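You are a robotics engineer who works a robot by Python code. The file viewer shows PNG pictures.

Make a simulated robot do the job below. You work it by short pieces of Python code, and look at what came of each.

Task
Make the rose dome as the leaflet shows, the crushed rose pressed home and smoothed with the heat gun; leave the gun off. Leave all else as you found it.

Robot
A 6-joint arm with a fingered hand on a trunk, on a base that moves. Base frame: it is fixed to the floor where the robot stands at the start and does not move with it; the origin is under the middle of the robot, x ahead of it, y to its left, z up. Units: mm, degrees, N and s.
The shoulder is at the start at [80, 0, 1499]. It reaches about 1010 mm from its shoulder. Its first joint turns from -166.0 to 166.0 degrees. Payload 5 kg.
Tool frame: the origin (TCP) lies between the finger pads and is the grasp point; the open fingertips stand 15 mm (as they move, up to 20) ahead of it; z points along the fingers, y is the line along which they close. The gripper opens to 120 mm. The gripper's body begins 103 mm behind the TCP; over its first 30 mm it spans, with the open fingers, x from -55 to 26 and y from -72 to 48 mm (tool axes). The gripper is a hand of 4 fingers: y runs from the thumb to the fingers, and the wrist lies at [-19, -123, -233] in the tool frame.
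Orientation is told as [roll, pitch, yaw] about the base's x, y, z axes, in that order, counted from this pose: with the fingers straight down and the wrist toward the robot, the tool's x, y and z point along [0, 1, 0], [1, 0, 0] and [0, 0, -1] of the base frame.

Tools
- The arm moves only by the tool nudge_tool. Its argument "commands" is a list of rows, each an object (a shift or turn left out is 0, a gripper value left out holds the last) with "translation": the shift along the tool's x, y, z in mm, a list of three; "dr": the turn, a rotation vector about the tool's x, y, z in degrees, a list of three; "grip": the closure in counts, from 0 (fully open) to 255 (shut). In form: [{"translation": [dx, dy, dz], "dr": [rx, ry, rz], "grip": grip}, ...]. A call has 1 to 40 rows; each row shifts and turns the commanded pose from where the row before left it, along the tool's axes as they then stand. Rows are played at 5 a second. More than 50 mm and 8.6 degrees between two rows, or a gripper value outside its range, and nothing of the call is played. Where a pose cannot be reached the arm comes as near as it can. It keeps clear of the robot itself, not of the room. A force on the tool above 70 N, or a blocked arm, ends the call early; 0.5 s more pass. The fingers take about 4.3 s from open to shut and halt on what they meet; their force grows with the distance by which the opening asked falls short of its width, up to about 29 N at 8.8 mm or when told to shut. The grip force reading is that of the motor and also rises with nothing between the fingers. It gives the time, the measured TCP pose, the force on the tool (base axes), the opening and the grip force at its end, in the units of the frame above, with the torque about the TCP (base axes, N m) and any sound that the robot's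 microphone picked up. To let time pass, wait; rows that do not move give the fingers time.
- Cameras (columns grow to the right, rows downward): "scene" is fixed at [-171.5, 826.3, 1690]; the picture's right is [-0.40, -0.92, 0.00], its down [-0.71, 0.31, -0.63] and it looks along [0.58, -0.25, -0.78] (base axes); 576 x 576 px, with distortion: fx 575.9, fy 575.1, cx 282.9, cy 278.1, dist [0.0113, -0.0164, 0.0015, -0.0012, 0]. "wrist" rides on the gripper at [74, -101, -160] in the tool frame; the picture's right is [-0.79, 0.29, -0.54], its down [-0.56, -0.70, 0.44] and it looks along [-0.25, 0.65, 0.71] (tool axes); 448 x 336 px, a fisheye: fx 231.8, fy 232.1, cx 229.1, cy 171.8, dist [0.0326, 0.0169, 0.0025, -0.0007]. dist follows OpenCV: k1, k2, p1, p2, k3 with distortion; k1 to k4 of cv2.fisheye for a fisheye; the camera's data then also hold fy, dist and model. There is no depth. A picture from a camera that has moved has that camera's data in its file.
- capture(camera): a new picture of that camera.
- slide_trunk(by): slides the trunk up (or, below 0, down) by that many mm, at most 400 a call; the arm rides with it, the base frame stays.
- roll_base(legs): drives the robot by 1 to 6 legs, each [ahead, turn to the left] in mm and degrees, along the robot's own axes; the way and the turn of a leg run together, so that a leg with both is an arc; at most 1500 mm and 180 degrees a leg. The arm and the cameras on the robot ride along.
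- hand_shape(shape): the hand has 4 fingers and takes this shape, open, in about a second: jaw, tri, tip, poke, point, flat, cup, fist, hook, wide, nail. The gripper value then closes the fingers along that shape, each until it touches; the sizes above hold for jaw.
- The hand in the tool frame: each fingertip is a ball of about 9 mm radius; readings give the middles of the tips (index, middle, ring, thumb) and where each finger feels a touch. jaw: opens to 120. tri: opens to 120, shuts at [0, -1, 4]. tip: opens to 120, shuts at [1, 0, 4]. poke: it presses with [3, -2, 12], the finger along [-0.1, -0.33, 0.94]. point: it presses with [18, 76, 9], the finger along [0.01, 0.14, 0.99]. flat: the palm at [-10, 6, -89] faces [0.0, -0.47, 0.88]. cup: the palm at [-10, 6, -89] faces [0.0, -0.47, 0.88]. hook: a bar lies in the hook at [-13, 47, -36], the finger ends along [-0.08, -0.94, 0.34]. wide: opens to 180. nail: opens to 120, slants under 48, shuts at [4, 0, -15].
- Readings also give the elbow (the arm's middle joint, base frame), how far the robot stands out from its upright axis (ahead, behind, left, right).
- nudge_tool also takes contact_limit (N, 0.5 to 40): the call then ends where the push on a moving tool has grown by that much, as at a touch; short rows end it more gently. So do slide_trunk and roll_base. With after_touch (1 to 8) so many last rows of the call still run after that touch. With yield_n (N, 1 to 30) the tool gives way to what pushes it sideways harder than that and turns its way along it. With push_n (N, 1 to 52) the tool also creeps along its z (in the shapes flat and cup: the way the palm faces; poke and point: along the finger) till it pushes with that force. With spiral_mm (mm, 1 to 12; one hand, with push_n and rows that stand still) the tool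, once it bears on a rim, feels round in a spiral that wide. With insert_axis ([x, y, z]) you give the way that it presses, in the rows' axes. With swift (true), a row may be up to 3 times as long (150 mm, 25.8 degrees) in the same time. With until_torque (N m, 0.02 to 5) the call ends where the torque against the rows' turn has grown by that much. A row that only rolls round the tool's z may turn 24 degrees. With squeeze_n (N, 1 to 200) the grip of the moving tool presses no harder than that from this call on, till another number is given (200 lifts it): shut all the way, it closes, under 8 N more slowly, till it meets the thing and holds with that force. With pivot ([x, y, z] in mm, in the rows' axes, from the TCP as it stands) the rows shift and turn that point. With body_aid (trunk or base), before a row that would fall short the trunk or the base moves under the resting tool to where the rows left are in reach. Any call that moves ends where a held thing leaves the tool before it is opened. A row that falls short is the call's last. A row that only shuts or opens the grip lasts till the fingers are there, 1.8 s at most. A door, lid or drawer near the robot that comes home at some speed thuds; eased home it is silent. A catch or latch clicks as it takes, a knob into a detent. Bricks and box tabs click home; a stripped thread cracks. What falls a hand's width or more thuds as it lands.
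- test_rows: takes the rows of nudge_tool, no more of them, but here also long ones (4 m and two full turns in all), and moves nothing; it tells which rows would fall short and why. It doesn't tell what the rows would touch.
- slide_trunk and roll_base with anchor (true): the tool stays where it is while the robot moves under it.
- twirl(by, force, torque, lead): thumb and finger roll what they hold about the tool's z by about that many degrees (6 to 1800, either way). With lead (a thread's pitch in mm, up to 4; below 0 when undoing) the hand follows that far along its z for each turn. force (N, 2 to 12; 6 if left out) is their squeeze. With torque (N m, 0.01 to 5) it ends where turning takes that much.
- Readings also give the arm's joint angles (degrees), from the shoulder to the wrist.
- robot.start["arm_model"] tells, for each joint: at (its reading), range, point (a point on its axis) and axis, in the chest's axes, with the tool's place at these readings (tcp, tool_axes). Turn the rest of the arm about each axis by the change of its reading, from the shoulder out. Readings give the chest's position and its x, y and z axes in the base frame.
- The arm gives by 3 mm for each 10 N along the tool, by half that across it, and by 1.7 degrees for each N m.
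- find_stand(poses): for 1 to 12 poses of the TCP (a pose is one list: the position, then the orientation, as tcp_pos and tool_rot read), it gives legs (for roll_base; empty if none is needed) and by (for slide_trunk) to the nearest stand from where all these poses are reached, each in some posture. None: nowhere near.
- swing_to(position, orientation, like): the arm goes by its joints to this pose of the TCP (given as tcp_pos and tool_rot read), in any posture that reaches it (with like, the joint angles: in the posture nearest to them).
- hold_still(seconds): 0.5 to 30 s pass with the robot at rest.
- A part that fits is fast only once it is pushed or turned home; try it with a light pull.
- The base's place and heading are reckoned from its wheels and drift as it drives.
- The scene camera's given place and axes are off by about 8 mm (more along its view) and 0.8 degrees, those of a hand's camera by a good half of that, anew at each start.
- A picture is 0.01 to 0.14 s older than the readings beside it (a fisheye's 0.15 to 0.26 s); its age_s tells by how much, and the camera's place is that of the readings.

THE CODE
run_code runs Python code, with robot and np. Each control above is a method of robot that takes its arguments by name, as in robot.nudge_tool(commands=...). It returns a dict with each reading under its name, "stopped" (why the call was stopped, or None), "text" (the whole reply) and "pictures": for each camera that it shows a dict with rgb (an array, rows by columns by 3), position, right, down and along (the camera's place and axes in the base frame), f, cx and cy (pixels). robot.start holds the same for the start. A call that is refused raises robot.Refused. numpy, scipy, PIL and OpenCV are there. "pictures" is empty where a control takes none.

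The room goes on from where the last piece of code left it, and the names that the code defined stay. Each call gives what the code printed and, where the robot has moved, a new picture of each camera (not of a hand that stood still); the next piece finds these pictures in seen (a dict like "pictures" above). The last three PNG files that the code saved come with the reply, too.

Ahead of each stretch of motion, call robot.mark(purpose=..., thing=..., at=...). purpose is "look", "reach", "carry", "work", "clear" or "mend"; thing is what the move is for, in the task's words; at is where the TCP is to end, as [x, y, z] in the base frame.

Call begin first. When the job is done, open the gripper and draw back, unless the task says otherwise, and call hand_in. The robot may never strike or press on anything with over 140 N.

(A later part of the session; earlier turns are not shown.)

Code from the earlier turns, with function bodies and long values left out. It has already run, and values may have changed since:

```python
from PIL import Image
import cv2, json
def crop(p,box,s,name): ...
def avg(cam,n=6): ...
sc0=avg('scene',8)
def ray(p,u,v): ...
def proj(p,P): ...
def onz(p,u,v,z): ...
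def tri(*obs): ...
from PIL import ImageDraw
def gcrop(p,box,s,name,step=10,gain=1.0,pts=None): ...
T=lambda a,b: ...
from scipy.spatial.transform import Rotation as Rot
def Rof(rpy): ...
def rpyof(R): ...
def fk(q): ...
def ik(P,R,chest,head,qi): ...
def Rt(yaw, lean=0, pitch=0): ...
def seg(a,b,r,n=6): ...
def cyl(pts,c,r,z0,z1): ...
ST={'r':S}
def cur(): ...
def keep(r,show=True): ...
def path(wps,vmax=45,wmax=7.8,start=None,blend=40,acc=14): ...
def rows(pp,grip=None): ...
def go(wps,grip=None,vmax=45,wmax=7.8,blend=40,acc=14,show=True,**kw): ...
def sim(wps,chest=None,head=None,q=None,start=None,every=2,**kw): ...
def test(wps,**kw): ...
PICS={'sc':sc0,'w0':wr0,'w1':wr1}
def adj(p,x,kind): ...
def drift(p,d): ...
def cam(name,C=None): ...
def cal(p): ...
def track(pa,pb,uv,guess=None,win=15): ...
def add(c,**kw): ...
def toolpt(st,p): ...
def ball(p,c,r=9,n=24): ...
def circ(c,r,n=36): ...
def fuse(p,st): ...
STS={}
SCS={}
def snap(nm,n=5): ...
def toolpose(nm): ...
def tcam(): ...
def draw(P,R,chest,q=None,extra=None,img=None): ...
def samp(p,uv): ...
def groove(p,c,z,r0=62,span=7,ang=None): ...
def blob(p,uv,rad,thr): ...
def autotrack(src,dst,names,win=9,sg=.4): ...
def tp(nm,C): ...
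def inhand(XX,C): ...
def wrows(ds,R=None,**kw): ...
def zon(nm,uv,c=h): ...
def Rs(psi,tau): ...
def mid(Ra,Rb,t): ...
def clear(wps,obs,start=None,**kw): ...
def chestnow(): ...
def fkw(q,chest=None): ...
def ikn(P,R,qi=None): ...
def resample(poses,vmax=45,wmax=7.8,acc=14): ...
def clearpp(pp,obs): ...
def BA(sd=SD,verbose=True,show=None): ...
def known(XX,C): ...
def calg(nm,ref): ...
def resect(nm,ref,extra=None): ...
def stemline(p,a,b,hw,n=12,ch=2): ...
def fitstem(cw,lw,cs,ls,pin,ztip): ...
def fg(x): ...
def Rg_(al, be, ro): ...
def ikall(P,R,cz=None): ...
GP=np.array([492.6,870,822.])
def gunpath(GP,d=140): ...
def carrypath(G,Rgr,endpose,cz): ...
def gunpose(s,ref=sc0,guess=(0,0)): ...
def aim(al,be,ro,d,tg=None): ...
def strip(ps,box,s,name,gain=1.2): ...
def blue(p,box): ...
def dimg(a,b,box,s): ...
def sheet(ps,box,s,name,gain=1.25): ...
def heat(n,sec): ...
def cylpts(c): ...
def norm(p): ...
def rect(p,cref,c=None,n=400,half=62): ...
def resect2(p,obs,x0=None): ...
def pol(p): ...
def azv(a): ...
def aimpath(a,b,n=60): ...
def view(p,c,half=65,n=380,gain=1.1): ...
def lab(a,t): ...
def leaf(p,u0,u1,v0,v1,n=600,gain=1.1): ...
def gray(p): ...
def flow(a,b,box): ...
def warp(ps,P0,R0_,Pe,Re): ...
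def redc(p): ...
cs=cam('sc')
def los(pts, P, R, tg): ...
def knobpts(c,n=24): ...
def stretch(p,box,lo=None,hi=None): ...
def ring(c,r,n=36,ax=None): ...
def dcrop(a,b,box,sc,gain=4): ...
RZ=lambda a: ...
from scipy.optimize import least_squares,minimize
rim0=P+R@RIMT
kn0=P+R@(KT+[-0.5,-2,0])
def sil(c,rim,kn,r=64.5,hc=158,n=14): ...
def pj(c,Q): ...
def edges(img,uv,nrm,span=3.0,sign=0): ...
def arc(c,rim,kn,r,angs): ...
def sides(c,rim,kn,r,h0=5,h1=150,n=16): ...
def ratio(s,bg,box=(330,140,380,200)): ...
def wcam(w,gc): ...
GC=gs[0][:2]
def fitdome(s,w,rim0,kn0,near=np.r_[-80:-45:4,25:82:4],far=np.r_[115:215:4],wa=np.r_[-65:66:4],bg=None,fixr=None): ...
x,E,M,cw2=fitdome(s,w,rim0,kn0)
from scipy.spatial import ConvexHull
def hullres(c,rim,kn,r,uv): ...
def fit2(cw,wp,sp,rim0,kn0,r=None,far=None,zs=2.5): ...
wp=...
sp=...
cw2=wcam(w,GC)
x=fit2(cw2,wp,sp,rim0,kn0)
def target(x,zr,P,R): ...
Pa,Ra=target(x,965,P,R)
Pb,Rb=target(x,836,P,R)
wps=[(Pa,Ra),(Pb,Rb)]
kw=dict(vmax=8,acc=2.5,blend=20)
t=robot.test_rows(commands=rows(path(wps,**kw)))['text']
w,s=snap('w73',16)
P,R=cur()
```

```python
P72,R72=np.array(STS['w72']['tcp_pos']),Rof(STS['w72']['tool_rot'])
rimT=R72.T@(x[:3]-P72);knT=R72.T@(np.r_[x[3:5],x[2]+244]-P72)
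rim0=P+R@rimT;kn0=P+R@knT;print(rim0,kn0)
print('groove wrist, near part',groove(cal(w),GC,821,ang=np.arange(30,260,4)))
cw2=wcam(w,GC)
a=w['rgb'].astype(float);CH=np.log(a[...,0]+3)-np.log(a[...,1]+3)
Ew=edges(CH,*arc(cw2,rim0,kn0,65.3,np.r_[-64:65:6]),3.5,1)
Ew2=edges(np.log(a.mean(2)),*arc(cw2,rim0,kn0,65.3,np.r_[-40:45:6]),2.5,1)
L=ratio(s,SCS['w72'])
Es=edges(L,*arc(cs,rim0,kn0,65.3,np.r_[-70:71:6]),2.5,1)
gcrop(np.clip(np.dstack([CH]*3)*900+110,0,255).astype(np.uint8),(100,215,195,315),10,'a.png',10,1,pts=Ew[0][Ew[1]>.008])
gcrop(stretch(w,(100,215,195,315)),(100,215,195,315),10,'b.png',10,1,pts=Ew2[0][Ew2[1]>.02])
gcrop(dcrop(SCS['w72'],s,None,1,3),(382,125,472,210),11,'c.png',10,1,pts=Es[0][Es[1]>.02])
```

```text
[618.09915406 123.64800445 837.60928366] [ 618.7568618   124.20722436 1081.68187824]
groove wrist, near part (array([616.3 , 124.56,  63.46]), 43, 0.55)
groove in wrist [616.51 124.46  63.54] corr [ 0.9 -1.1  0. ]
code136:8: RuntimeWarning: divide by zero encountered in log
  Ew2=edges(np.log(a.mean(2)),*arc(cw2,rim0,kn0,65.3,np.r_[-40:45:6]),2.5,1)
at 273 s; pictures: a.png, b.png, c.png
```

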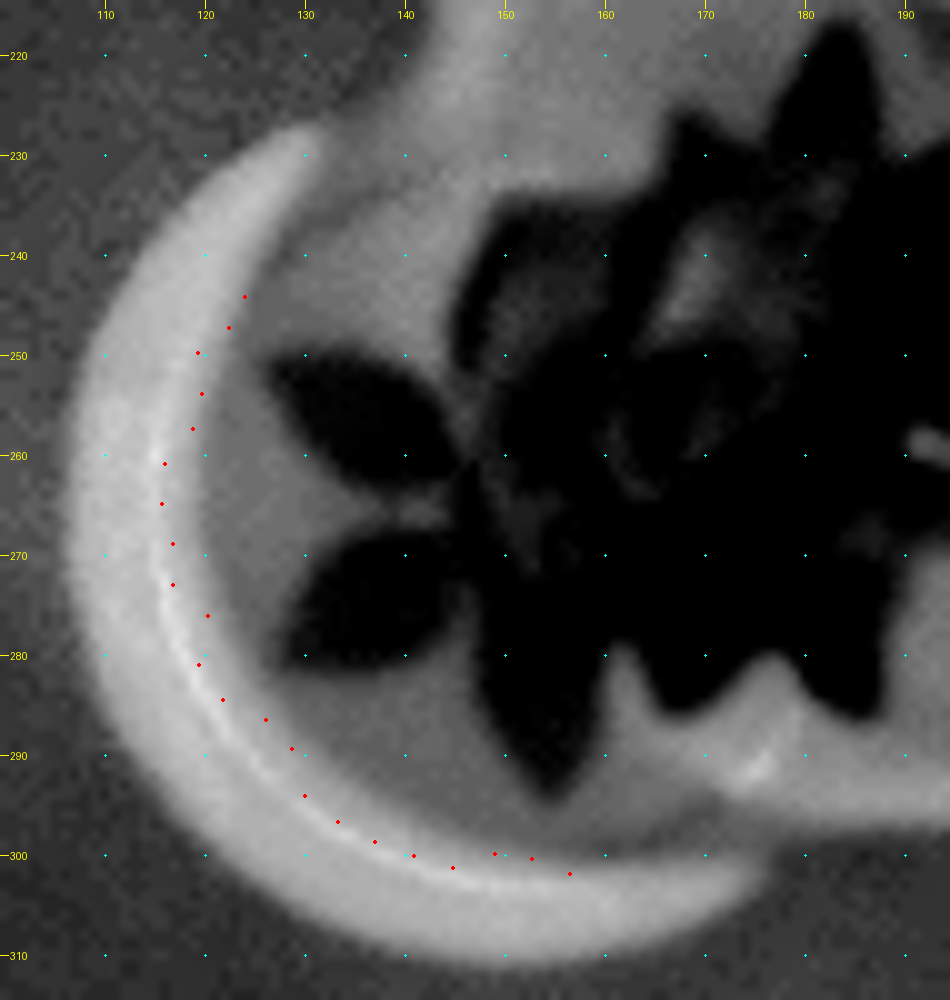

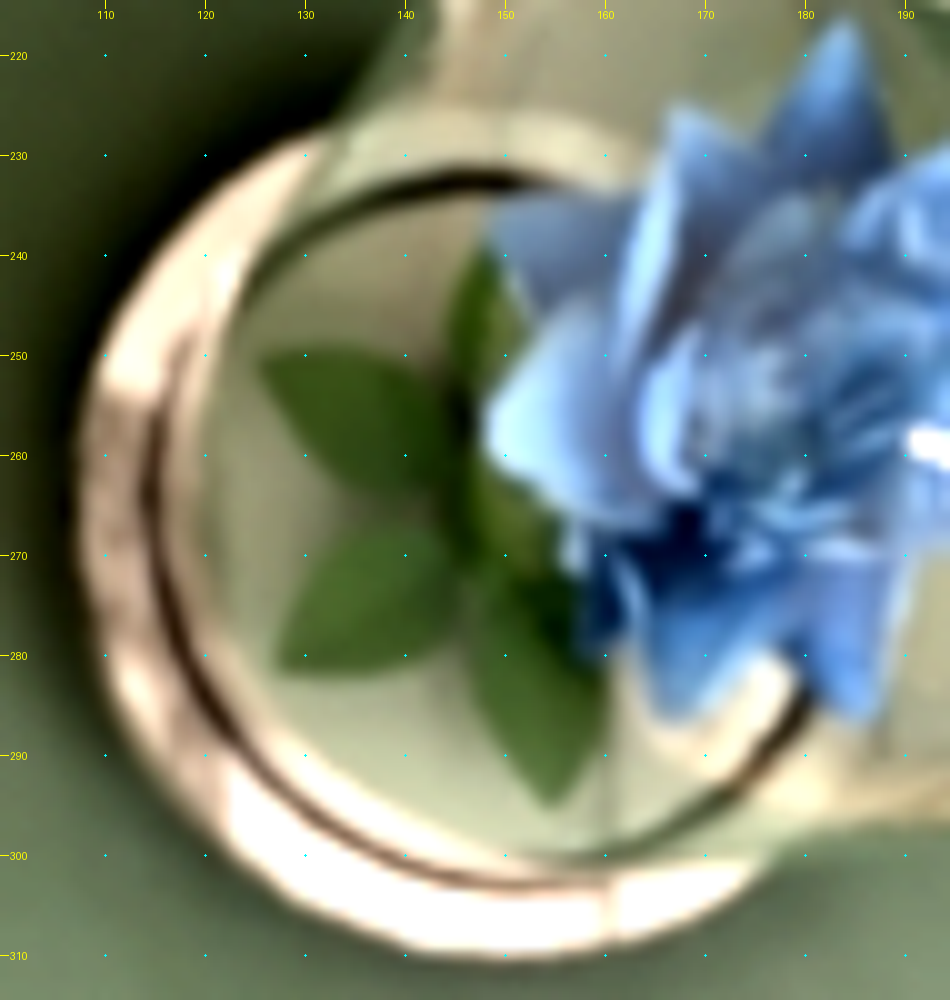

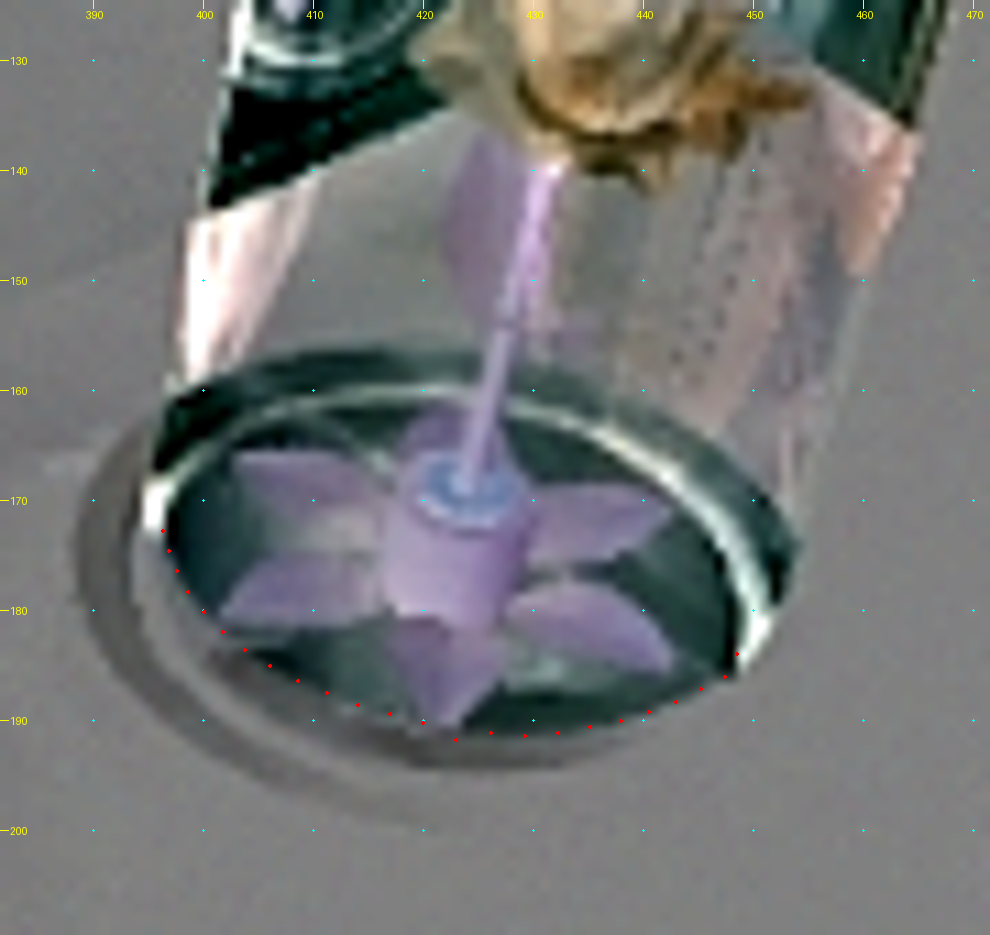

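```python
wp=[(137,220),(132,229),(127.3,236),(124,243),(120.8,252),(119.2,260),(119.2,268),(120.5,276),(126,286.5),(128.8,289.5),(135,294.6),(142,298),(149,299.8),(153,300.3),(165,300.6),(174,300.2),(190,297.8)]
sp=[(403,126),(400.2,140),(398.2,150),(396.4,160),(394.9,168),(466,130),(463,142),(460,152),(454.3,174),(452,181)]+[tuple(e) for e,wt in zip(*Es) if e[0]>424 and wt>.02]+[(400,180),(406,185),(414,188.7)]
x2=fit2(cw2,wp,sp,rim0,kn0)
x3=fit2(cw2,wp,sp,rim0,kn0,zs=20)
gcrop(s,(425,60,470,100),18,'a.png',5,1.2,pts=pj(cs,knobpts(np.r_[x2[3:5],x2[2]+244],12)))
```

```text
rim [623.1 117.7 834.4] knob [618.9 126.8] r 66.2 rim-groove [ 5.7 -5.7] knob-groove [1.5 3.4]
[ 0.2  0.2  1.   0.5 -0.3 -0.3 -0.1  0.5  0.6  0.4  0.  -0.5 -1.1 -1.3 -0.7 -0.3 -1.1 -1.  -0.5 -0.2 -0.   0.2  0.2  0.5  0.2  0.5  0.6 -0.1  0.1  0.1  0.   0.1  0.1  0.2  0.3  0.6 -0.3 -0.5 -0.5
 -0.4 -0.6  0.   0.5  0. ]
rim [623.2 117.7 834.2] knob [619.  126.7] r 66.2 rim-groove [ 5.8 -5.7] knob-groove [1.6 3.3]
[ 0.2  0.2  1.   0.6 -0.3 -0.3 -0.1  0.5  0.6  0.4  0.1 -0.5 -1.1 -1.2 -0.7 -0.3 -1.1 -1.  -0.5 -0.2 -0.   0.2  0.2  0.5  0.2  0.5  0.6 -0.1  0.1  0.1  0.   0.1  0.1  0.2  0.3  0.6 -0.3 -0.6 -0.5
 -0.5 -0.1  0.   0.5  0. ]
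at 273 s; pictures: a.png
```

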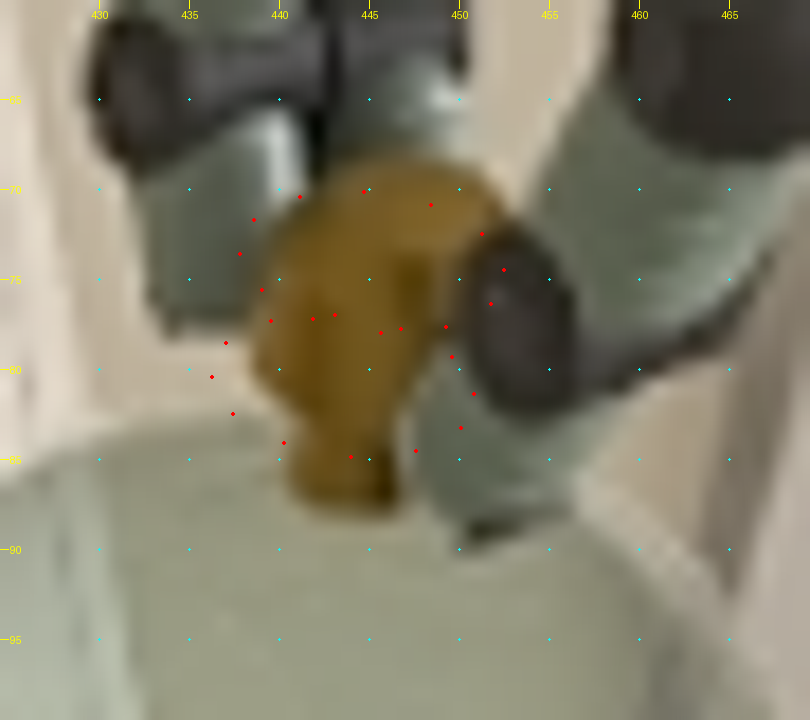

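```python
wp72=[(130.7,230.5),(126.2,236.3),(123.8,240),(121.2,244.5),(119.2,249.5),(116.5,258),(115.8,263),(152,303.7),(160,303.4),(170,302.6),(180,301.5),(195,300.3)]
x2=fit2(cw2,wp72,sp,rim0,kn0)
x3=fit2(cw2,wp72,sp,rim0,kn0,zs=20)
box=(100,180,250,315)
im=[]
for k in ('w72','w73'):
    gcrop(stretch(PICS[k],box,50,170),box,6,'a.png',10,1,pts=wp72);im.append(np.array(Image.open('a.png')))
Image.fromarray(np.hstack(im)).save('a.png')
gcrop(dcrop(SCS['w72'],s,None,1,3),(382,60,482,210),7,'c.png',10,1,pts=pj(cs,np.vstack([ring(x2[:3],x2[5]),*sil(cs,x2[:3],np.r_[x2[3:5],x2[2]+244],x2[5]),knobpts(np.r_[x2[3:5],x2[2]+244],12)])))
```

```text
rim [617.7 122.  838.5] knob [618.3 124.2] r 66.0 rim-groove [ 0.3 -1.4] knob-groove [1.  0.8]
[-0.2  0.5  0.5  0.3 -0.3 -0.2 -0.   0.1  0.  -0.  -0.2  0.2 -0.4 -0.1  0.1  0.1  0.2 -0.5 -0.1 -0.3  0.2  0.3  0.1  0.2  0.2  0.   0.1 -0.  -0.  -0.   0.3 -0.6 -0.4 -0.2 -0.2  0.2 -0.1  0.   0. ]
rim [617.6 122.  838.6] knob [618.3 124.3] r 66.0 rim-groove [ 0.3 -1.4] knob-groove [0.9 0.9]
[-0.2  0.4  0.5  0.3 -0.3 -0.2 -0.   0.1  0.  -0.  -0.2  0.2 -0.4 -0.1  0.1  0.1  0.2 -0.4 -0.1 -0.2  0.2  0.3  0.1  0.2  0.2  0.   0.1 -0.   0.   0.   0.3 -0.6 -0.4 -0.2 -0.2  0.  -0.1  0.   0. ]
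at 273 s; pictures: a.png, c.png
```

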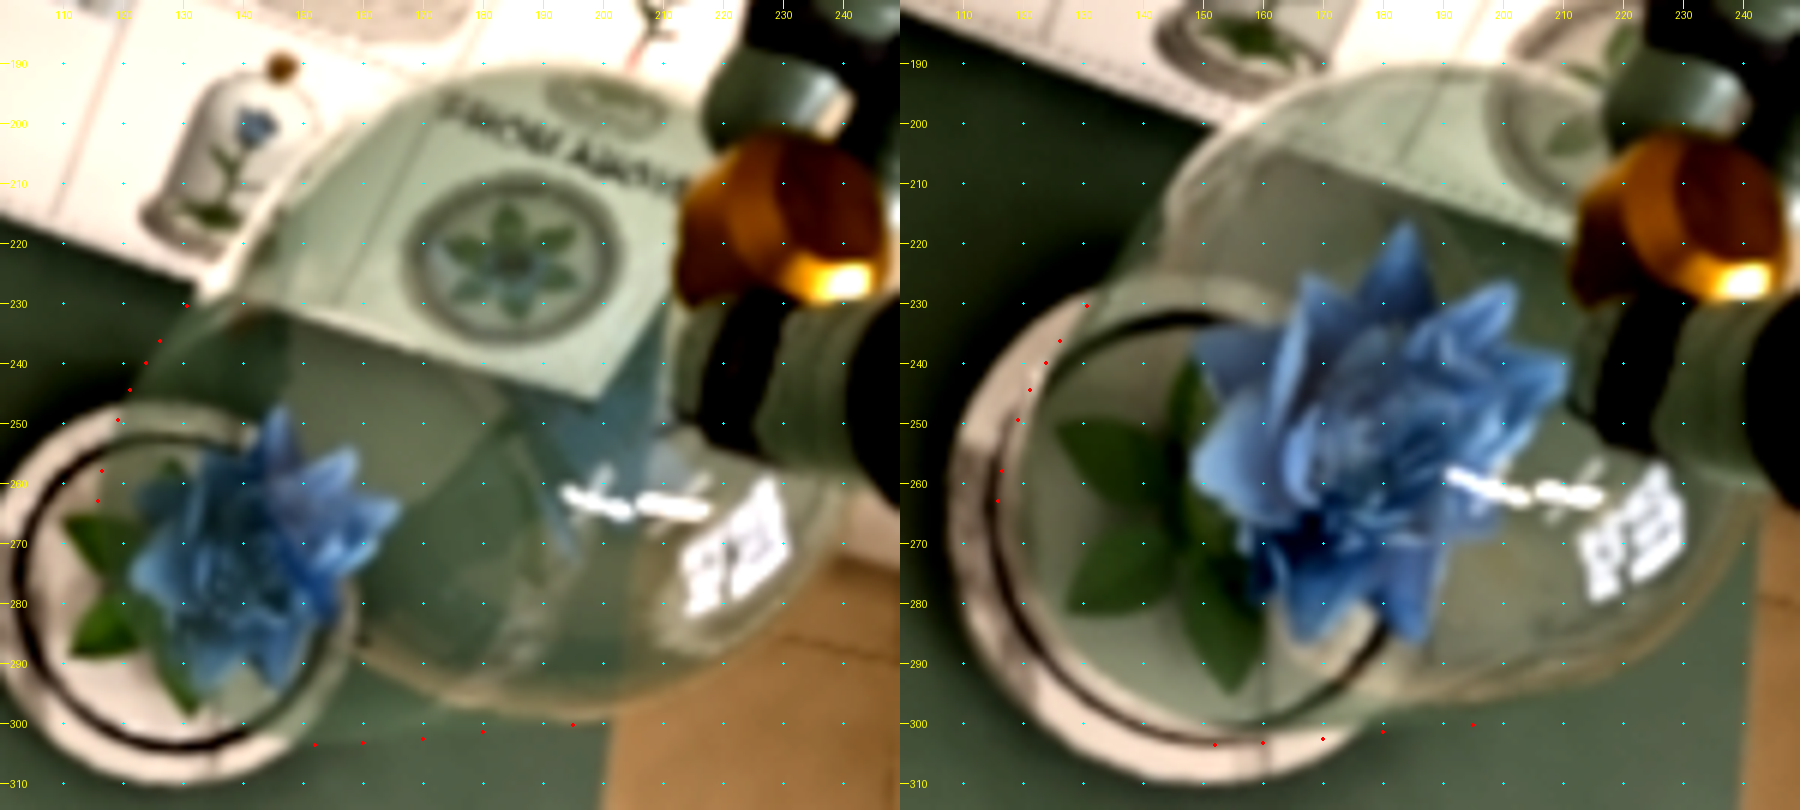

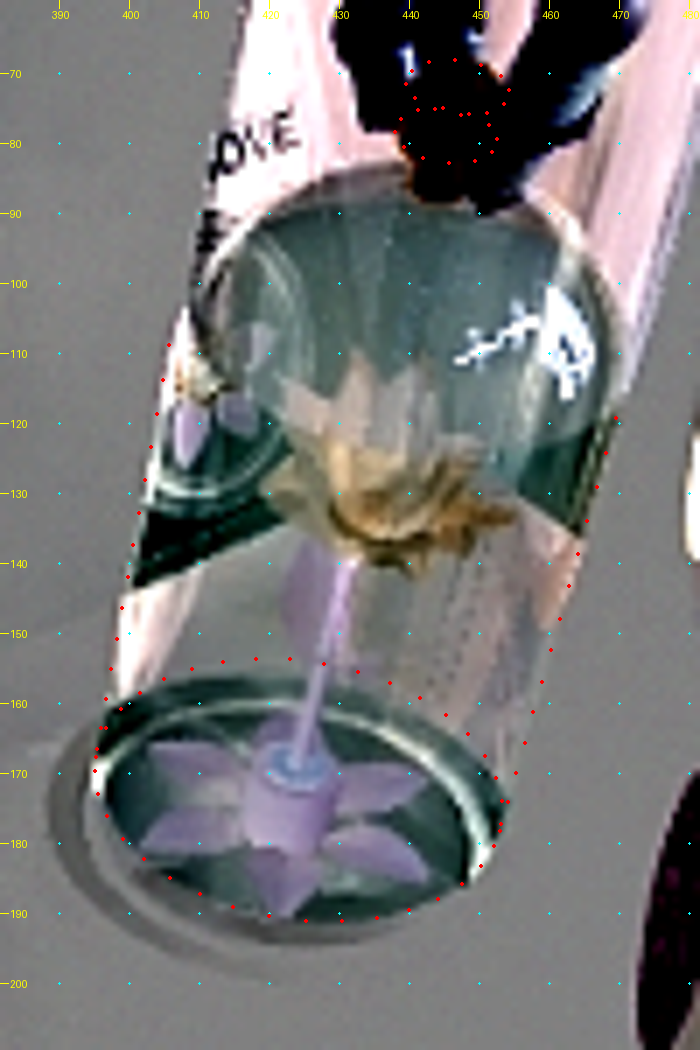

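```python
def unwrap(p,c,cen,z=821,r0=45,r1=85,a0=20,a1=270):
    A_,R_=np.meshgrid(np.radians(np.linspace(a0,a1,1500)),np.linspace(r1,r0,400));Q=np.c_[cen[0]+(R_*np.cos(A_)).ravel(),cen[1]+(R_*np.sin(A_)).ravel(),np.full(A_.size,z)]
    uv=pj(c,Q).reshape(400,1500,2).astype(np.float32);im=Image.fromarray(cv2.remap(p['rgb'],uv[...,0],uv[...,1],cv2.INTER_CUBIC));d=ImageDraw.Draw(im)
    for r in range(r0,r1+1,5):
        y=(r1-r)/(r1-r0)*399;d.text((2,y-5),str(r),fill='yellow')
        for a in range(a0+10,a1,20): xx=(a-a0)/(a1-a0)*1499;d.line([xx-3,y,xx+3,y],fill='cyan');d.text((xx-8,0),str(a),fill='yellow')
    return np.array(im)
c72=wcam(PICS['w72'],GC)
Image.fromarray(np.vstack([unwrap(PICS['w72'],c72,GC),unwrap(PICS['w73'],cw2,GC),unwrap(PICS['w12'],wcam(PICS['w12'],GC),GC)])).save('a.png')
```

```text
groove in wrist [616.19 124.23  63.68] corr [ 1.2 -0.8  0. ]
groove in wrist [621.95 122.85  63.18] corr [-4.6  0.6  0. ]
at 273 s; pictures: a.png
```

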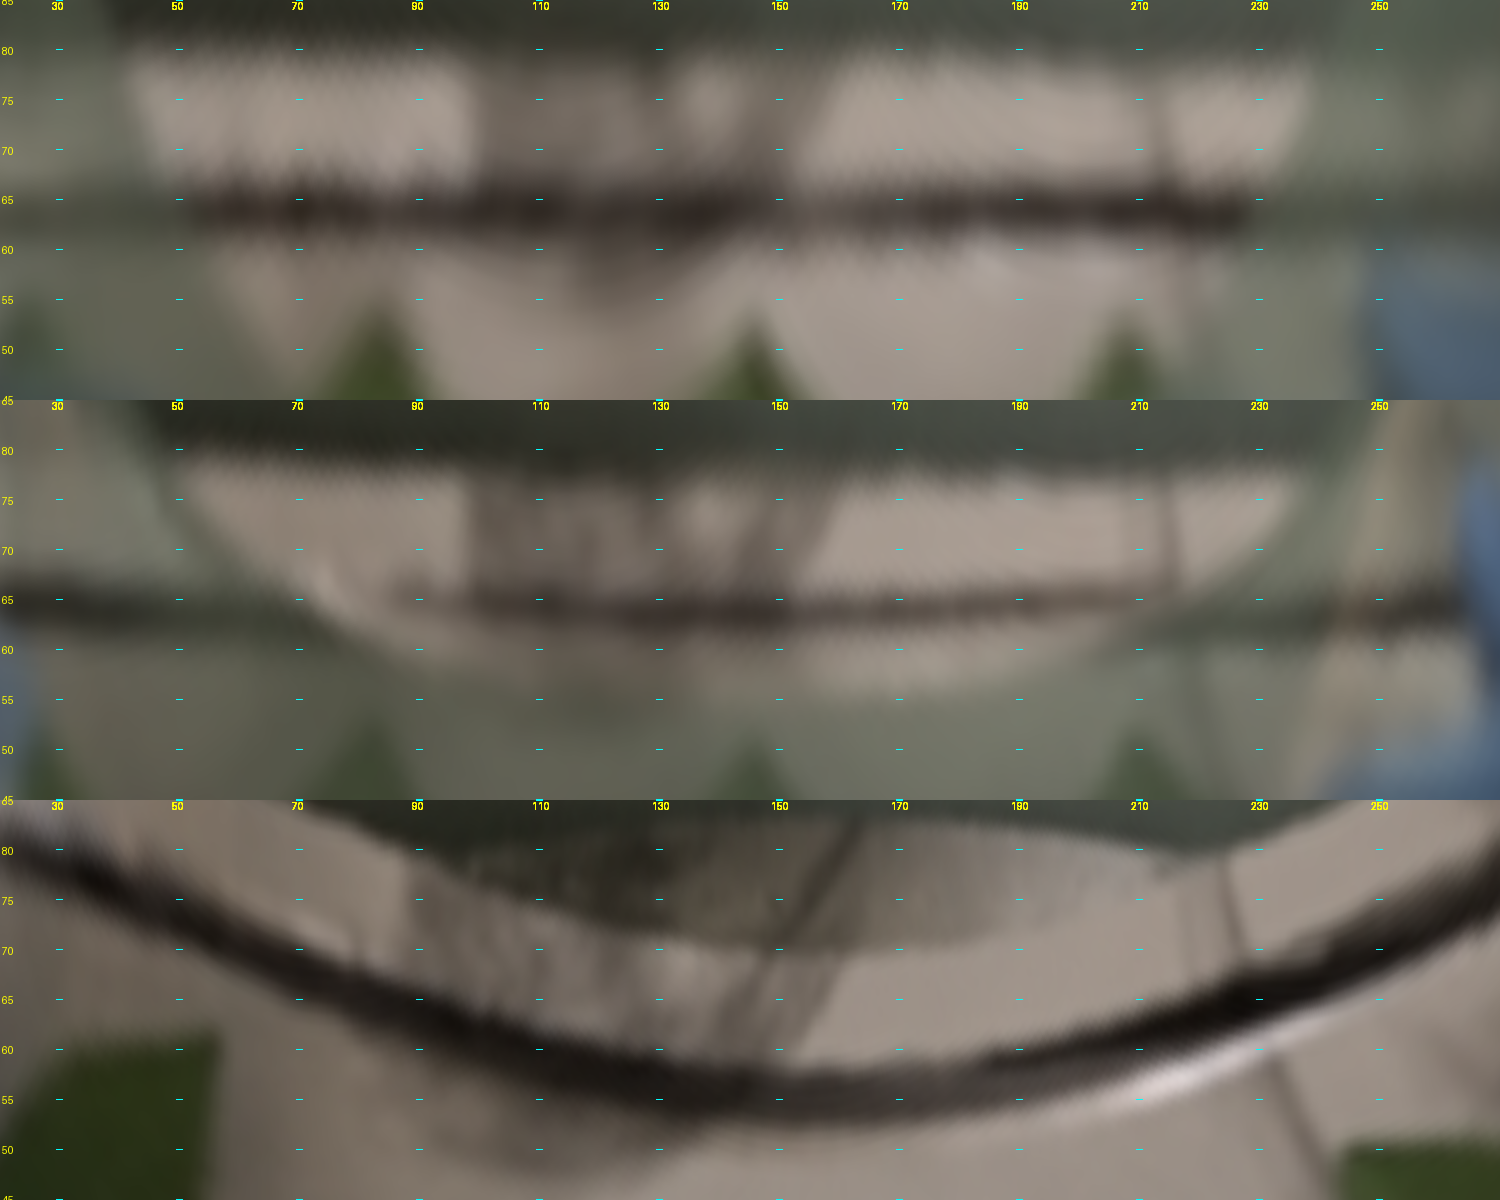

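```python
P,R=cur()
keep(robot.nudge_tool(commands=wrows([[-0.2,0.1,-3],[-0.2,0.1,-4],[0,0,-4],[0,0,-2.5]]+[[0,0,-1.2]]*12,R),contact_limit=4.5))
print(ST['r']['text'])
w,s=snap('w74',16)
cw2=wcam(w,GC)
Image.fromarray(np.vstack([unwrap(PICS['w73'],wcam(PICS['w73'],GC),GC),unwrap(w,cw2,GC)])).save('a.png')
gcrop(dcrop(SCS['w72'],s,None,1,3),(382,125,472,210),11,'b.png',10,1,pts=pj(cs,ring(np.r_[GC,821],65.5)))
```

```text
time_s: 277.1 | tcp_pos: [616.8, 124.2, 1057.3] | tool_rot: [0.8, -3.7, -4.2] | force: [0.0, -0.2, -4.5] | wrist_torque: [-0.03, -0.04, -0.05] | finger_gap: 18.2 | grip_force: 23.8 | shape: tri | fingertips: [[10.7, 15.7, 4.8], [-11.5, 16.1, 4.1], [-33.0, -4.4, -77.8], [-1.0, -22.6, 3.0]] | touch: [[8.0, 11.5, 4.4], [-9.3, 9.9, 3.8], -, [0.3, -15.7, 4.3]] | joint angles: [41.8, 7.8, 0.0, 112.1, 20.4, -84.1, -26.3] | joints allow a turn about the tool's z of: [100.0, -70.0] | robot x, y, heading: [66.5, 341.6, 6.4] | chest position: [64.8, 338.8, 1545.4] | stopped in row 16: the force on the tool changed by as much as was asked; the commanded pose now lies on the row's line, as far along as the tool got | stopped: stopped in row 16: the force on the tool changed by as much as was asked; the commanded pose now lies on the row's line, as far along as the tool got
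time_s: 277.1
tcp_pos: [616.8, 124.2, 1057.3]
tool_rot: [0.8, -3.7, -4.2]
force: [0.0, -0.2, -4.5]
wrist_torque: [-0.03, -0.04, -0.05]
finger_gap: 18.2
grip_force: 23.8
shape: tri
fingertips: [[10.7, 15.7, 4.8], [-11.5, 16.1, 4.1], [-33.0, -4.4, -77.8], [-1.0, -22.6, 3.0]]
touch: [[8.0, 11.5, 4.4], [-9.3, 9.9, 3.8], -, [0.3, -15.7, 4.3]]
joint angles: [41.8, 7.8, 0.0, 112.1, 20.4, -84.1, -26.3]
elbow: [221.3, 292.4, 1147.9]
joints allow a turn about the tool's z of: [100.0, -70.0]
trunk travel left (down, up): [-824.0, 16.0]
robot x, y, heading: [66.5, 341.6, 6.4]
stands out: [584.0, 296.0, 338.0, 338.0]
chest position: [64.8, 338.8, 1545.4]
chest axes: [[0.9935, 0.1137, -0.0002], [-0.1137, 0.9935, 0.0002], [0.0003, -0.0002, 1.0]]
stopped in row 16: the force on the tool changed by as much as was asked; the commanded pose now lies on the row's line, as far along as the tool got
Traceback (most recent call last):
  File "code140", line 5, in <module>
    cw2=wcam(w,GC)
  File "code132", line 24, in wcam
    c=cal(w);g=groove(c,gc,821)[0];c=dict(c);d=np.r_[np.array(gc)-g[:2],0]
               ~~~~~~^^^^^^^^^^
  File "code26", line 10, in groove
    pts=np.array(pts);r=least_squares(lambda x:np.hypot(*(pts-x[:2]).T)-x[2],[c[0],c[1],r0],loss='soft_l1',f_scale=.3)
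                        ~~~~~~~~~~~~~^^^^^^^^^^^^^^^^^^^^^^^^^^^^^^^^^^^^^^^^^^^^^^^^^^^^^^^^^^^^^^^^^^^^^^^^^^^^^^^^^
  File "code26", line 10, in <lambda>
    pts=np.array(pts);r=least_squares(lambda x:np.hypot(*(pts-x[:2]).T)-x[2],[c[0],c[1],r0],loss='soft_l1',f_scale=.3)
                                                          ~~~^~~~~~
ValueError: operands could not be broadcast together with shapes (0,) (2,)
at 277 s; pictures: scene, wrist
```

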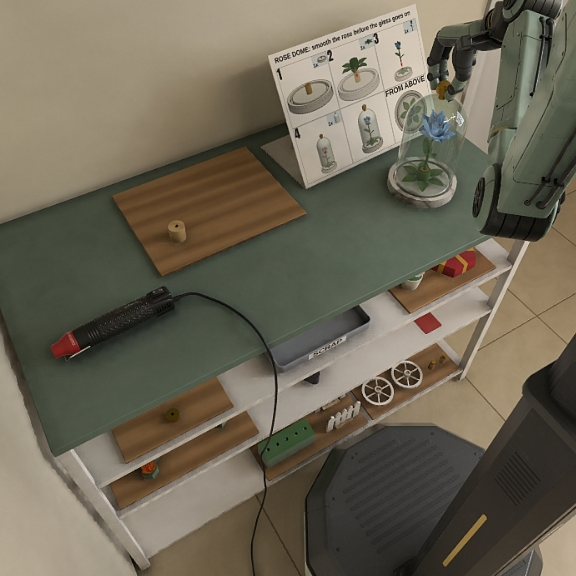

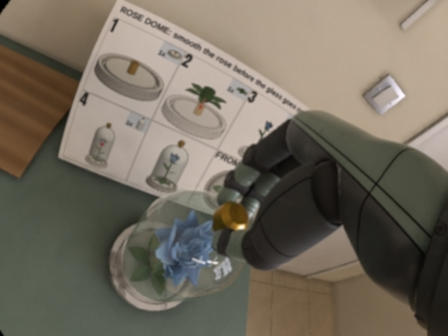

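```python
P,R=cur()
keep(robot.nudge_tool(commands=wrows([[0,0,-0.9],[0,0,-0.8],[0,0,0],[0,0,0]],R)))
w,s=snap('w75',16)
gcrop(w,(95,195,225,325),7,'a.png',10,1.1)
gcrop(s,(378,60,488,215),7,'b.png',10,1.1)
```

```text
time_s: 278.0 | tcp_pos: [616.4, 123.7, 1057.0] | tool_rot: [0.7, -3.8, -4.2] | force: [0.5, -2.0, -2.2] | mean force: [0.39, -0.54, -0.83] | wrist_torque: [0.0, -0.03, -0.01] | finger_gap: 18.2 | grip_force: 24.1 | shape: tri | fingertips: [[10.7, 15.7, 4.8], [-11.5, 16.1, 4.1], [-33.0, -4.4, -77.8], [-1.0, -22.6, 3.0]] | touch: [[7.9, 10.4, 4.5], [-9.3, 11.1, 4.3], -, [0.3, -16.2, 3.9]] | joint angles: [41.9, 7.7, 0.0, 112.1, 20.5, -84.0, -26.4] | joints allow a turn about the tool's z of: [110.0, -70.0] | robot x, y, heading: [66.5, 341.6, 6.4] | chest position: [64.6, 338.7, 1545.5] | stopped: None
at 278 s; pictures: scene, wrist, a.png, b.png
```

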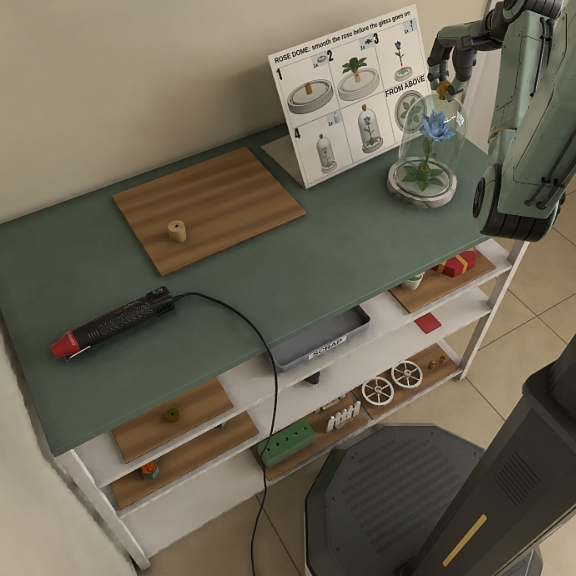

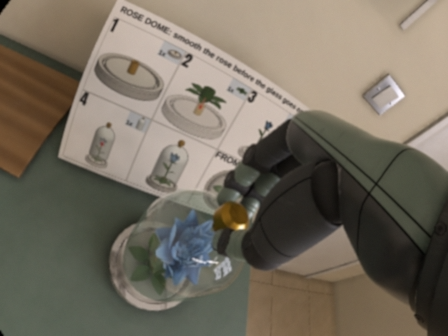

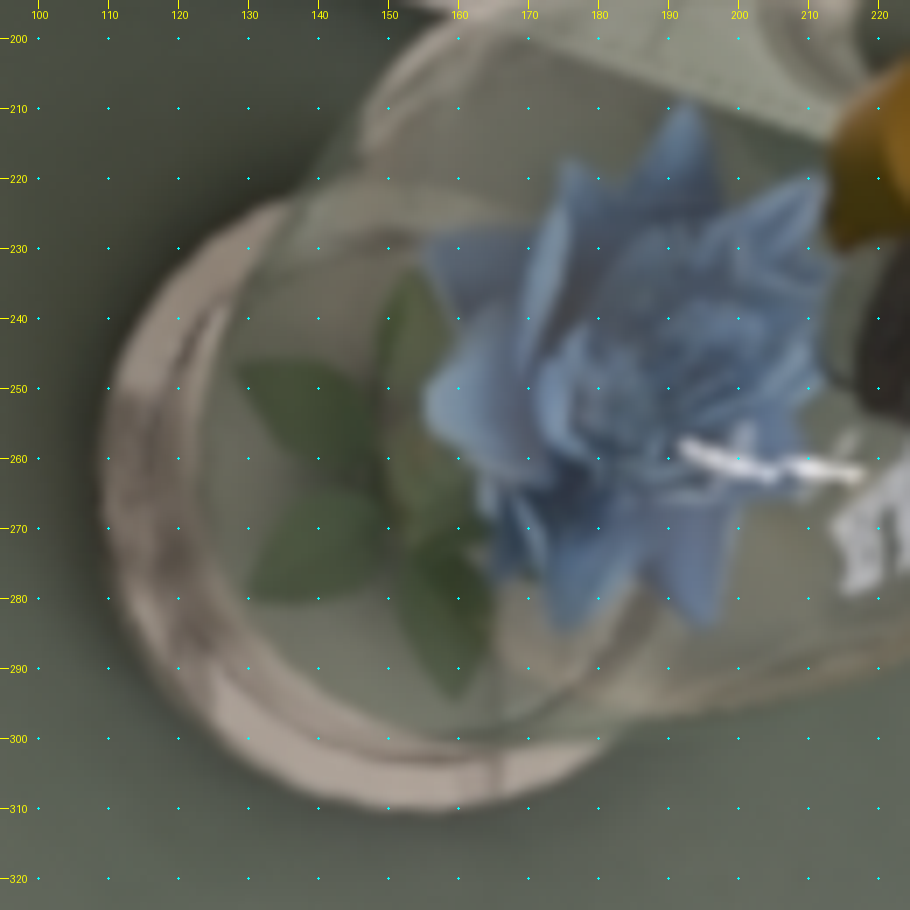

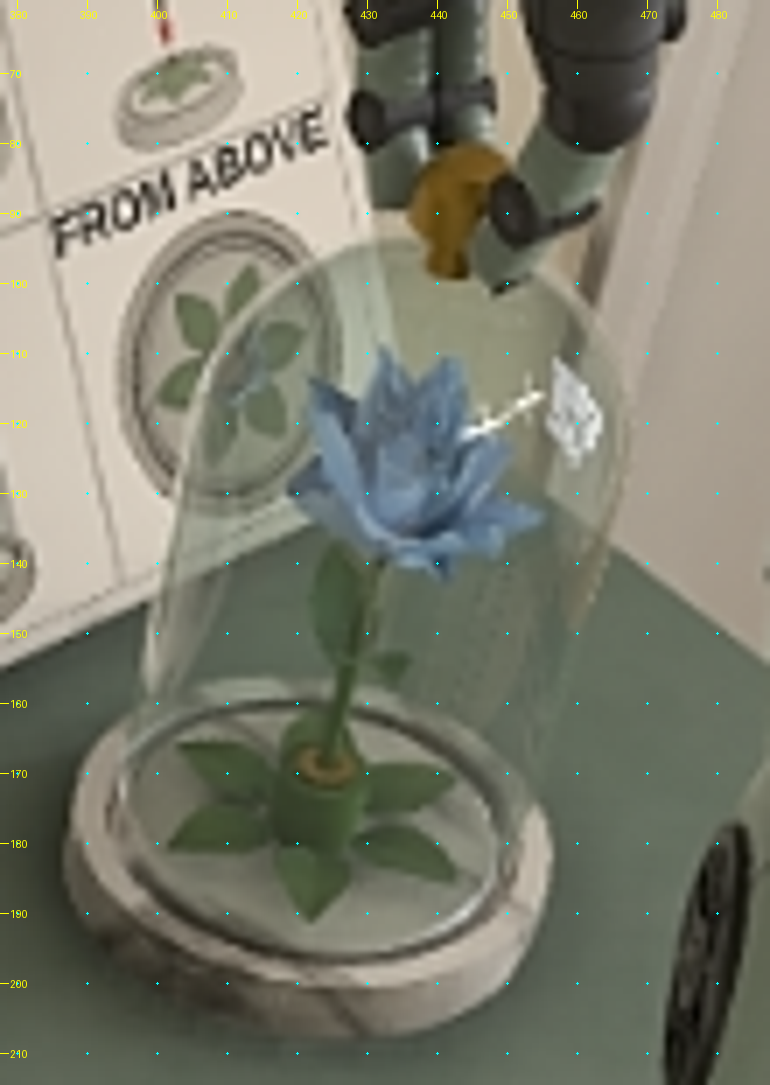

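```python
P,R=cur()
ENDP=np.array([520.,95.,1165.]);REND=Rt(-8,0,-14)
wps=[(P+[0,0,65],R),(ENDP,REND)];kw=dict(vmax=30,acc=9,blend=25)
sim(wps,**kw)
t=robot.test_rows(commands=rows(path(wps,**kw)))['text'];assert t.startswith('every row'),t
robot.mark(purpose='clear',thing='glass dome',at=ENDP.tolist())
keep(robot.nudge_tool(commands=[{'grip':130}]))
assert ST['r']['finger_gap']>48
P,R=cur();wps=[(P+[0,0,65],R),(ENDP,REND)]
go(wps,grip=0,**kw)
w,s=snap('w76',12)
ims=[lab(view(p,np.array([617.5,124,925.]),160,760,1.1),k) for k,p in [('wrist',w),('scene',s)]]
Image.fromarray(np.hstack(ims)).save('a.png')
Image.fromarray(np.hstack([sc0['rgb'],s['rgb']])).resize((1728,864),Image.BICUBIC).save('b.png')
```

```text
0 [ 616.  124. 1057.] q [ 42.   8. 112.  20. -84. -27.] err 0.0 elbow [ 220.  294. 1147.] wrist [ 477.  112. 1281.]
2 [ 616.  124. 1081.] q [ 42.   9. 114.  20. -87. -25.] err 0.0 elbow [ 228.  288. 1150.] wrist [ 477.  112. 1305.]
4 [ 606.  121. 1124.] q [ 43.  11. 120.  21. -94. -23.] err 0.0 elbow [ 237.  279. 1153.] wrist [ 464.  110. 1346.]
6 [ 562.  107. 1146.] q [ 50.   6. 128.  26. -94. -25.] err 0.0 elbow [ 205.  290. 1145.] wrist [ 401.  105. 1355.]
8 [ 527.   97. 1162.] q [ 56.   3. 133.  31. -94. -28.] err 0.0 elbow [ 183.  301. 1141.] wrist [ 353.  101. 1360.]
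9 [ 520.   95. 1165.] q [ 58.   2. 134.  32. -94. -28.] err 0.0 elbow [ 179.  304. 1141.] wrist [ 343.  100. 1361.]
time_s: 280.6 | tcp_pos: [616.0, 123.5, 1057.8] | tool_rot: [0.8, -3.7, -4.2] | force: [-0.1, 0.0, 0.0] | mean force: [0.16, -0.32, -0.42] | wrist_torque: [-0.01, -0.01, 0.0] | finger_gap: 57.7 | grip_force: 0.1 | shape: tri | fingertips: [[10.6, 37.9, 5.5], [-10.8, 38.3, 3.6], [-33.2, -8.7, -66.1], [-0.8, -40.3, 4.2]] | joint angles: [42.0, 7.7, 0.0, 112.1, 20.5, -84.2, -26.4] | joints allow a turn about the tool's z of: [100.0, -70.0] | robot x, y, heading: [66.5, 341.6, 6.4] | chest position: [66.7, 337.9, 1544.6] | stopped: None
time_s: 282.9 | tcp_pos: [521.6, 95.7, 1164.7] | tool_rot: [0.2, -14.0, -8.4] | force: [0.0, -0.3, 0.9] | wrist_torque: [0.0, -0.02, -0.03] | finger_gap: 114.7 | grip_force: 0.1 | shape: tri | fingertips: [[11.5, 68.9, 4.7], [-10.8, 69.4, 6.0], [-33.2, -8.7, -66.1], [-0.2, -70.5, 2.3]] | joint angles: [57.7, 2.4, 0.0, 134.2, 32.2, -93.8, -27.7] | joints allow a turn about the tool's z of: [90.0, -40.0] | robot x, y, heading: [66.5, 341.6, 6.4] | chest position: [66.9, 337.6, 1544.6] | stopped: None
at 283 s; pictures: scene, wrist, a.png, b.png
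```

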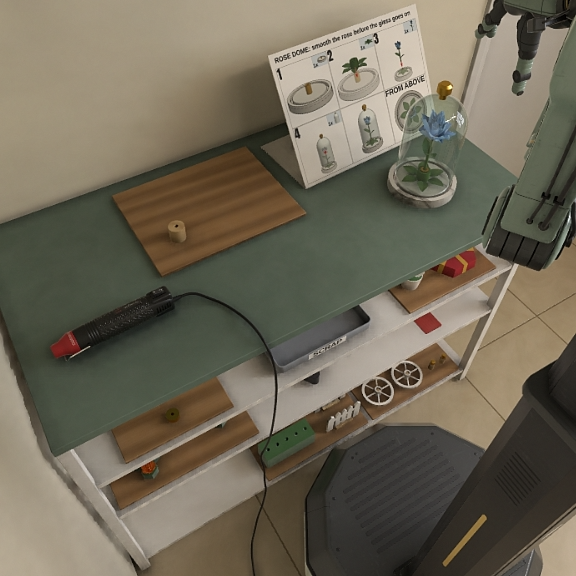

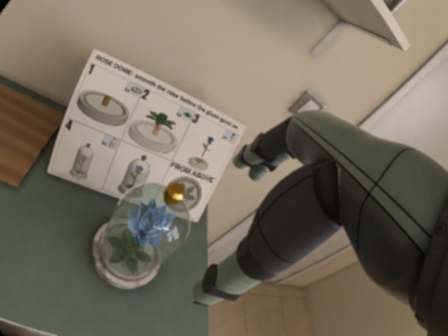

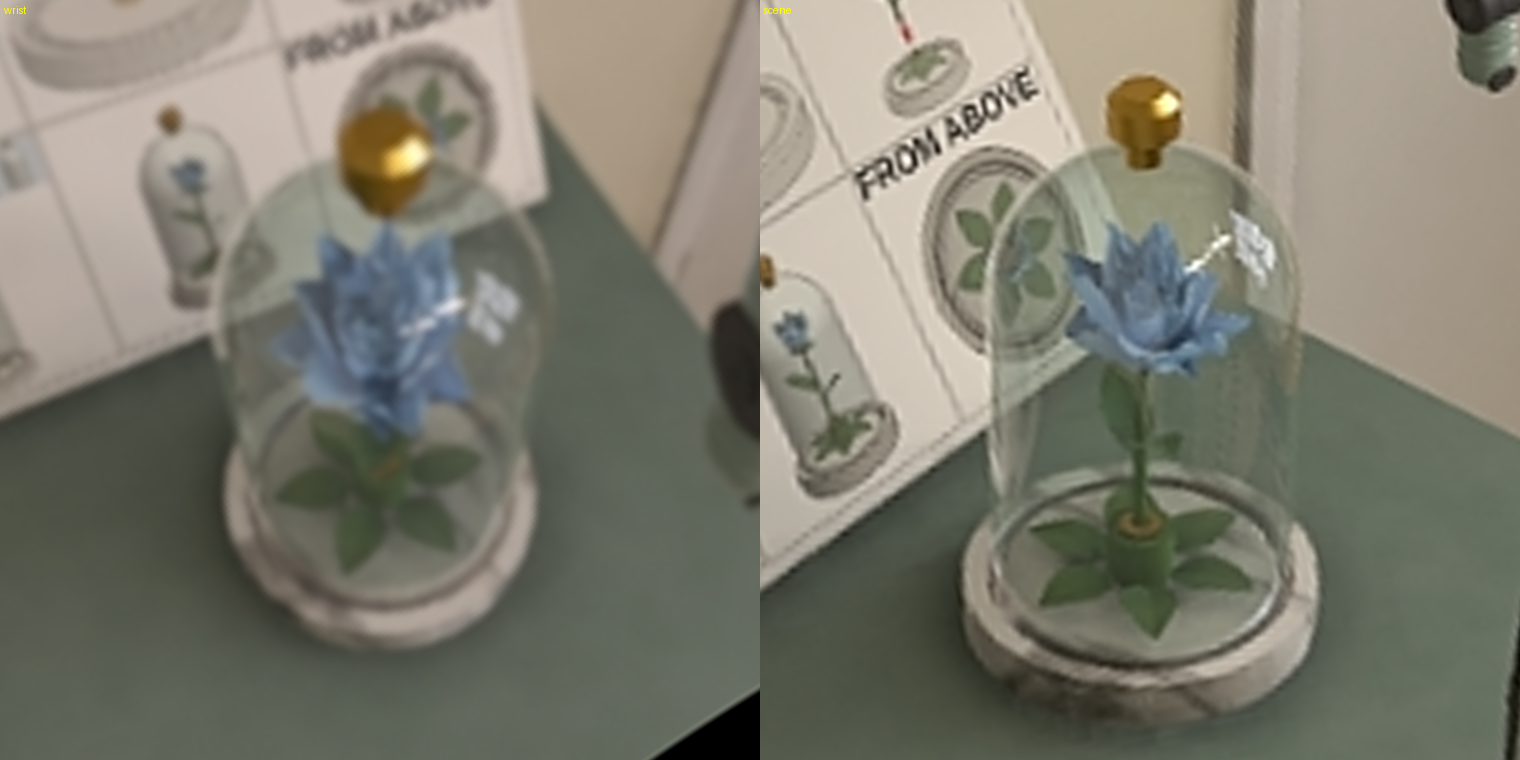

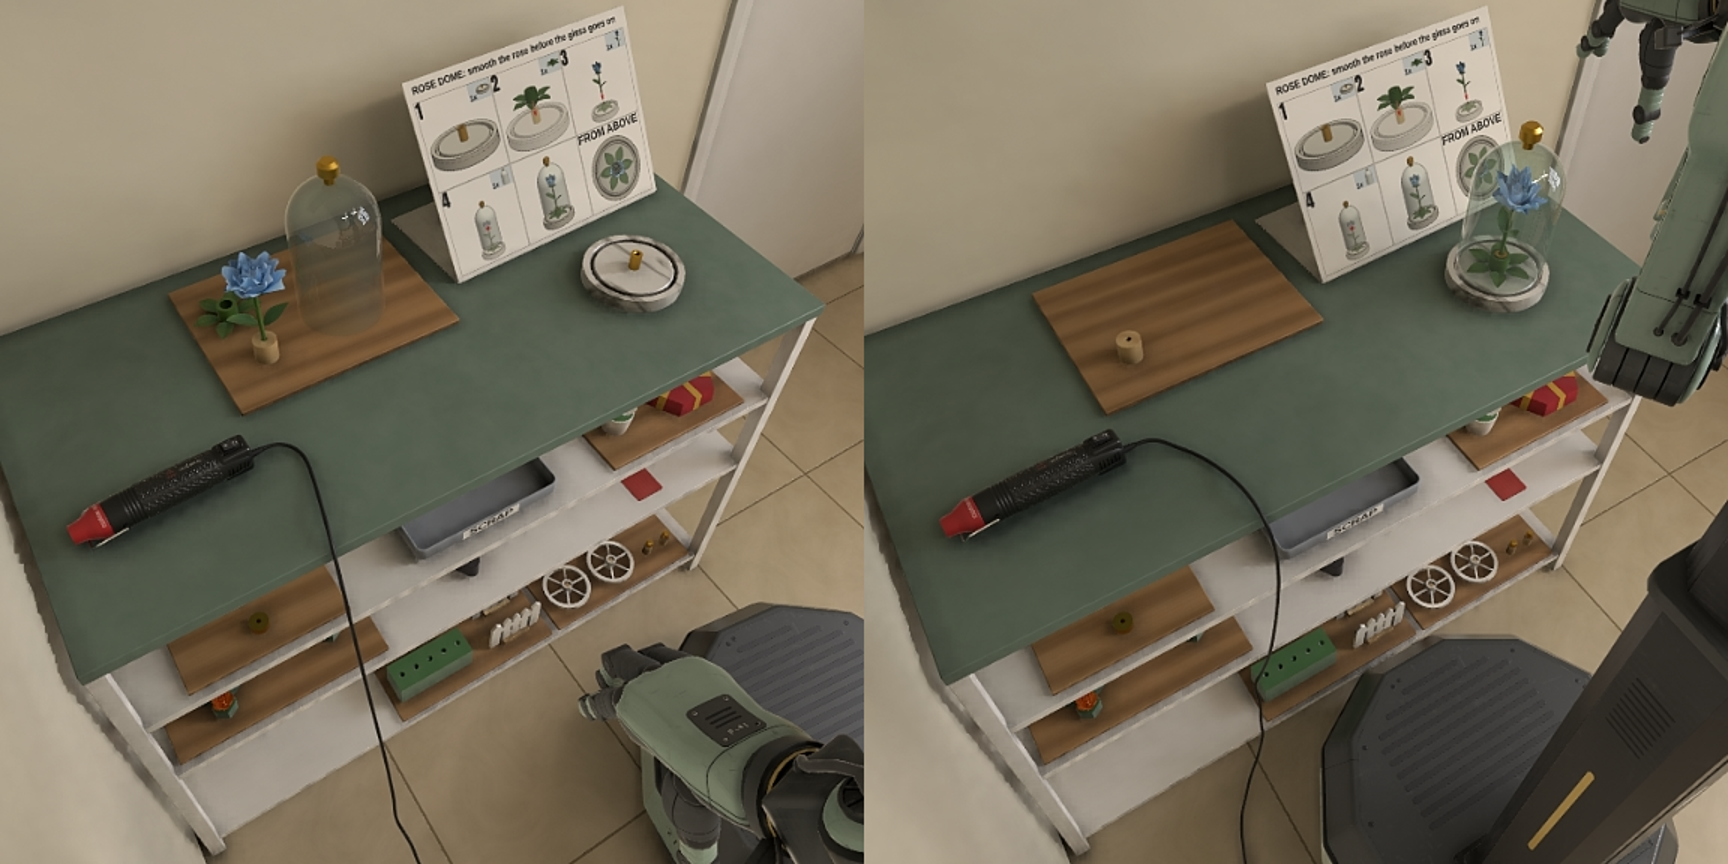

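```python
def gold(p,c,X0,h=18):
    u,v=np.ravel(proj(c,X0)).astype(int);a=p['rgb'][v-h:v+h,u-h:u+h].astype(float);m=(a[...,0]>2.0*a[...,2])|((a[...,0]>215)&(a[...,1]>180)&(a[...,0]-a[...,2]>45))
    from scipy.ndimage import binary_fill_holes
    m=cv2.morphologyEx(binary_fill_holes(m).astype(np.uint8),cv2.MORPH_OPEN,cv2.getStructuringElement(cv2.MORPH_ELLIPSE,(9,9)));ys,xs=np.nonzero(m);return xs.mean()+u-h,ys.mean()+v-h
K0=np.r_[GC,1054.]
print('knob',tri((cal(w),*gold(w,cal(w),K0)),(cs,*gold(s,cs,K0))),'on plane',onz(cal(w),*gold(w,cal(w),K0),1053.5),onz(cs,*gold(s,cs,K0),1053.5),'axis',GC)
th,f=gunpose(s,sc0,(6,-4));print('gun shift',(f(GP)-GP).round(1))
ims=[lab(view(p,np.array(c,float),35,400,1.7),k) for k,p,c in [('start (off)',sc0,(508.4,788,845)),('on',SCS['w65'],(517,778,845)),('now',s,(517,778,845))]]
Image.fromarray(np.hstack(ims)).save('a.png')
```

```text
knob (array([ 616.9,  123.3, 1055.3]), [0.8, 0.8]) on plane [ 619.57296354  122.87776884 1053.5       ] [ 617.96316794  121.59459261 1053.5       ] axis [617.38 123.4 ]
turn -1.0 res 7.4
gun shift [ 5.3 -9.8  0. ]
at 283 s; pictures: a.png
```

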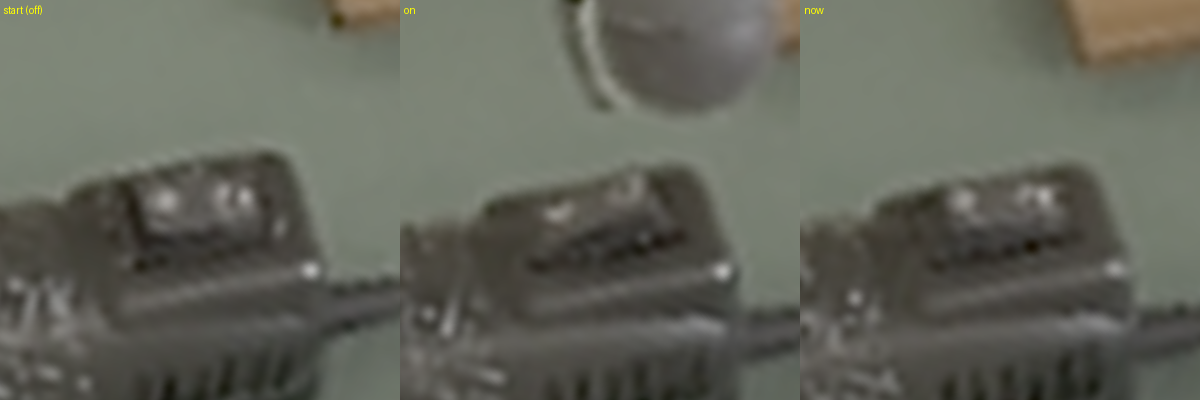

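Request:
hand_in()

```text
Handed in.
```

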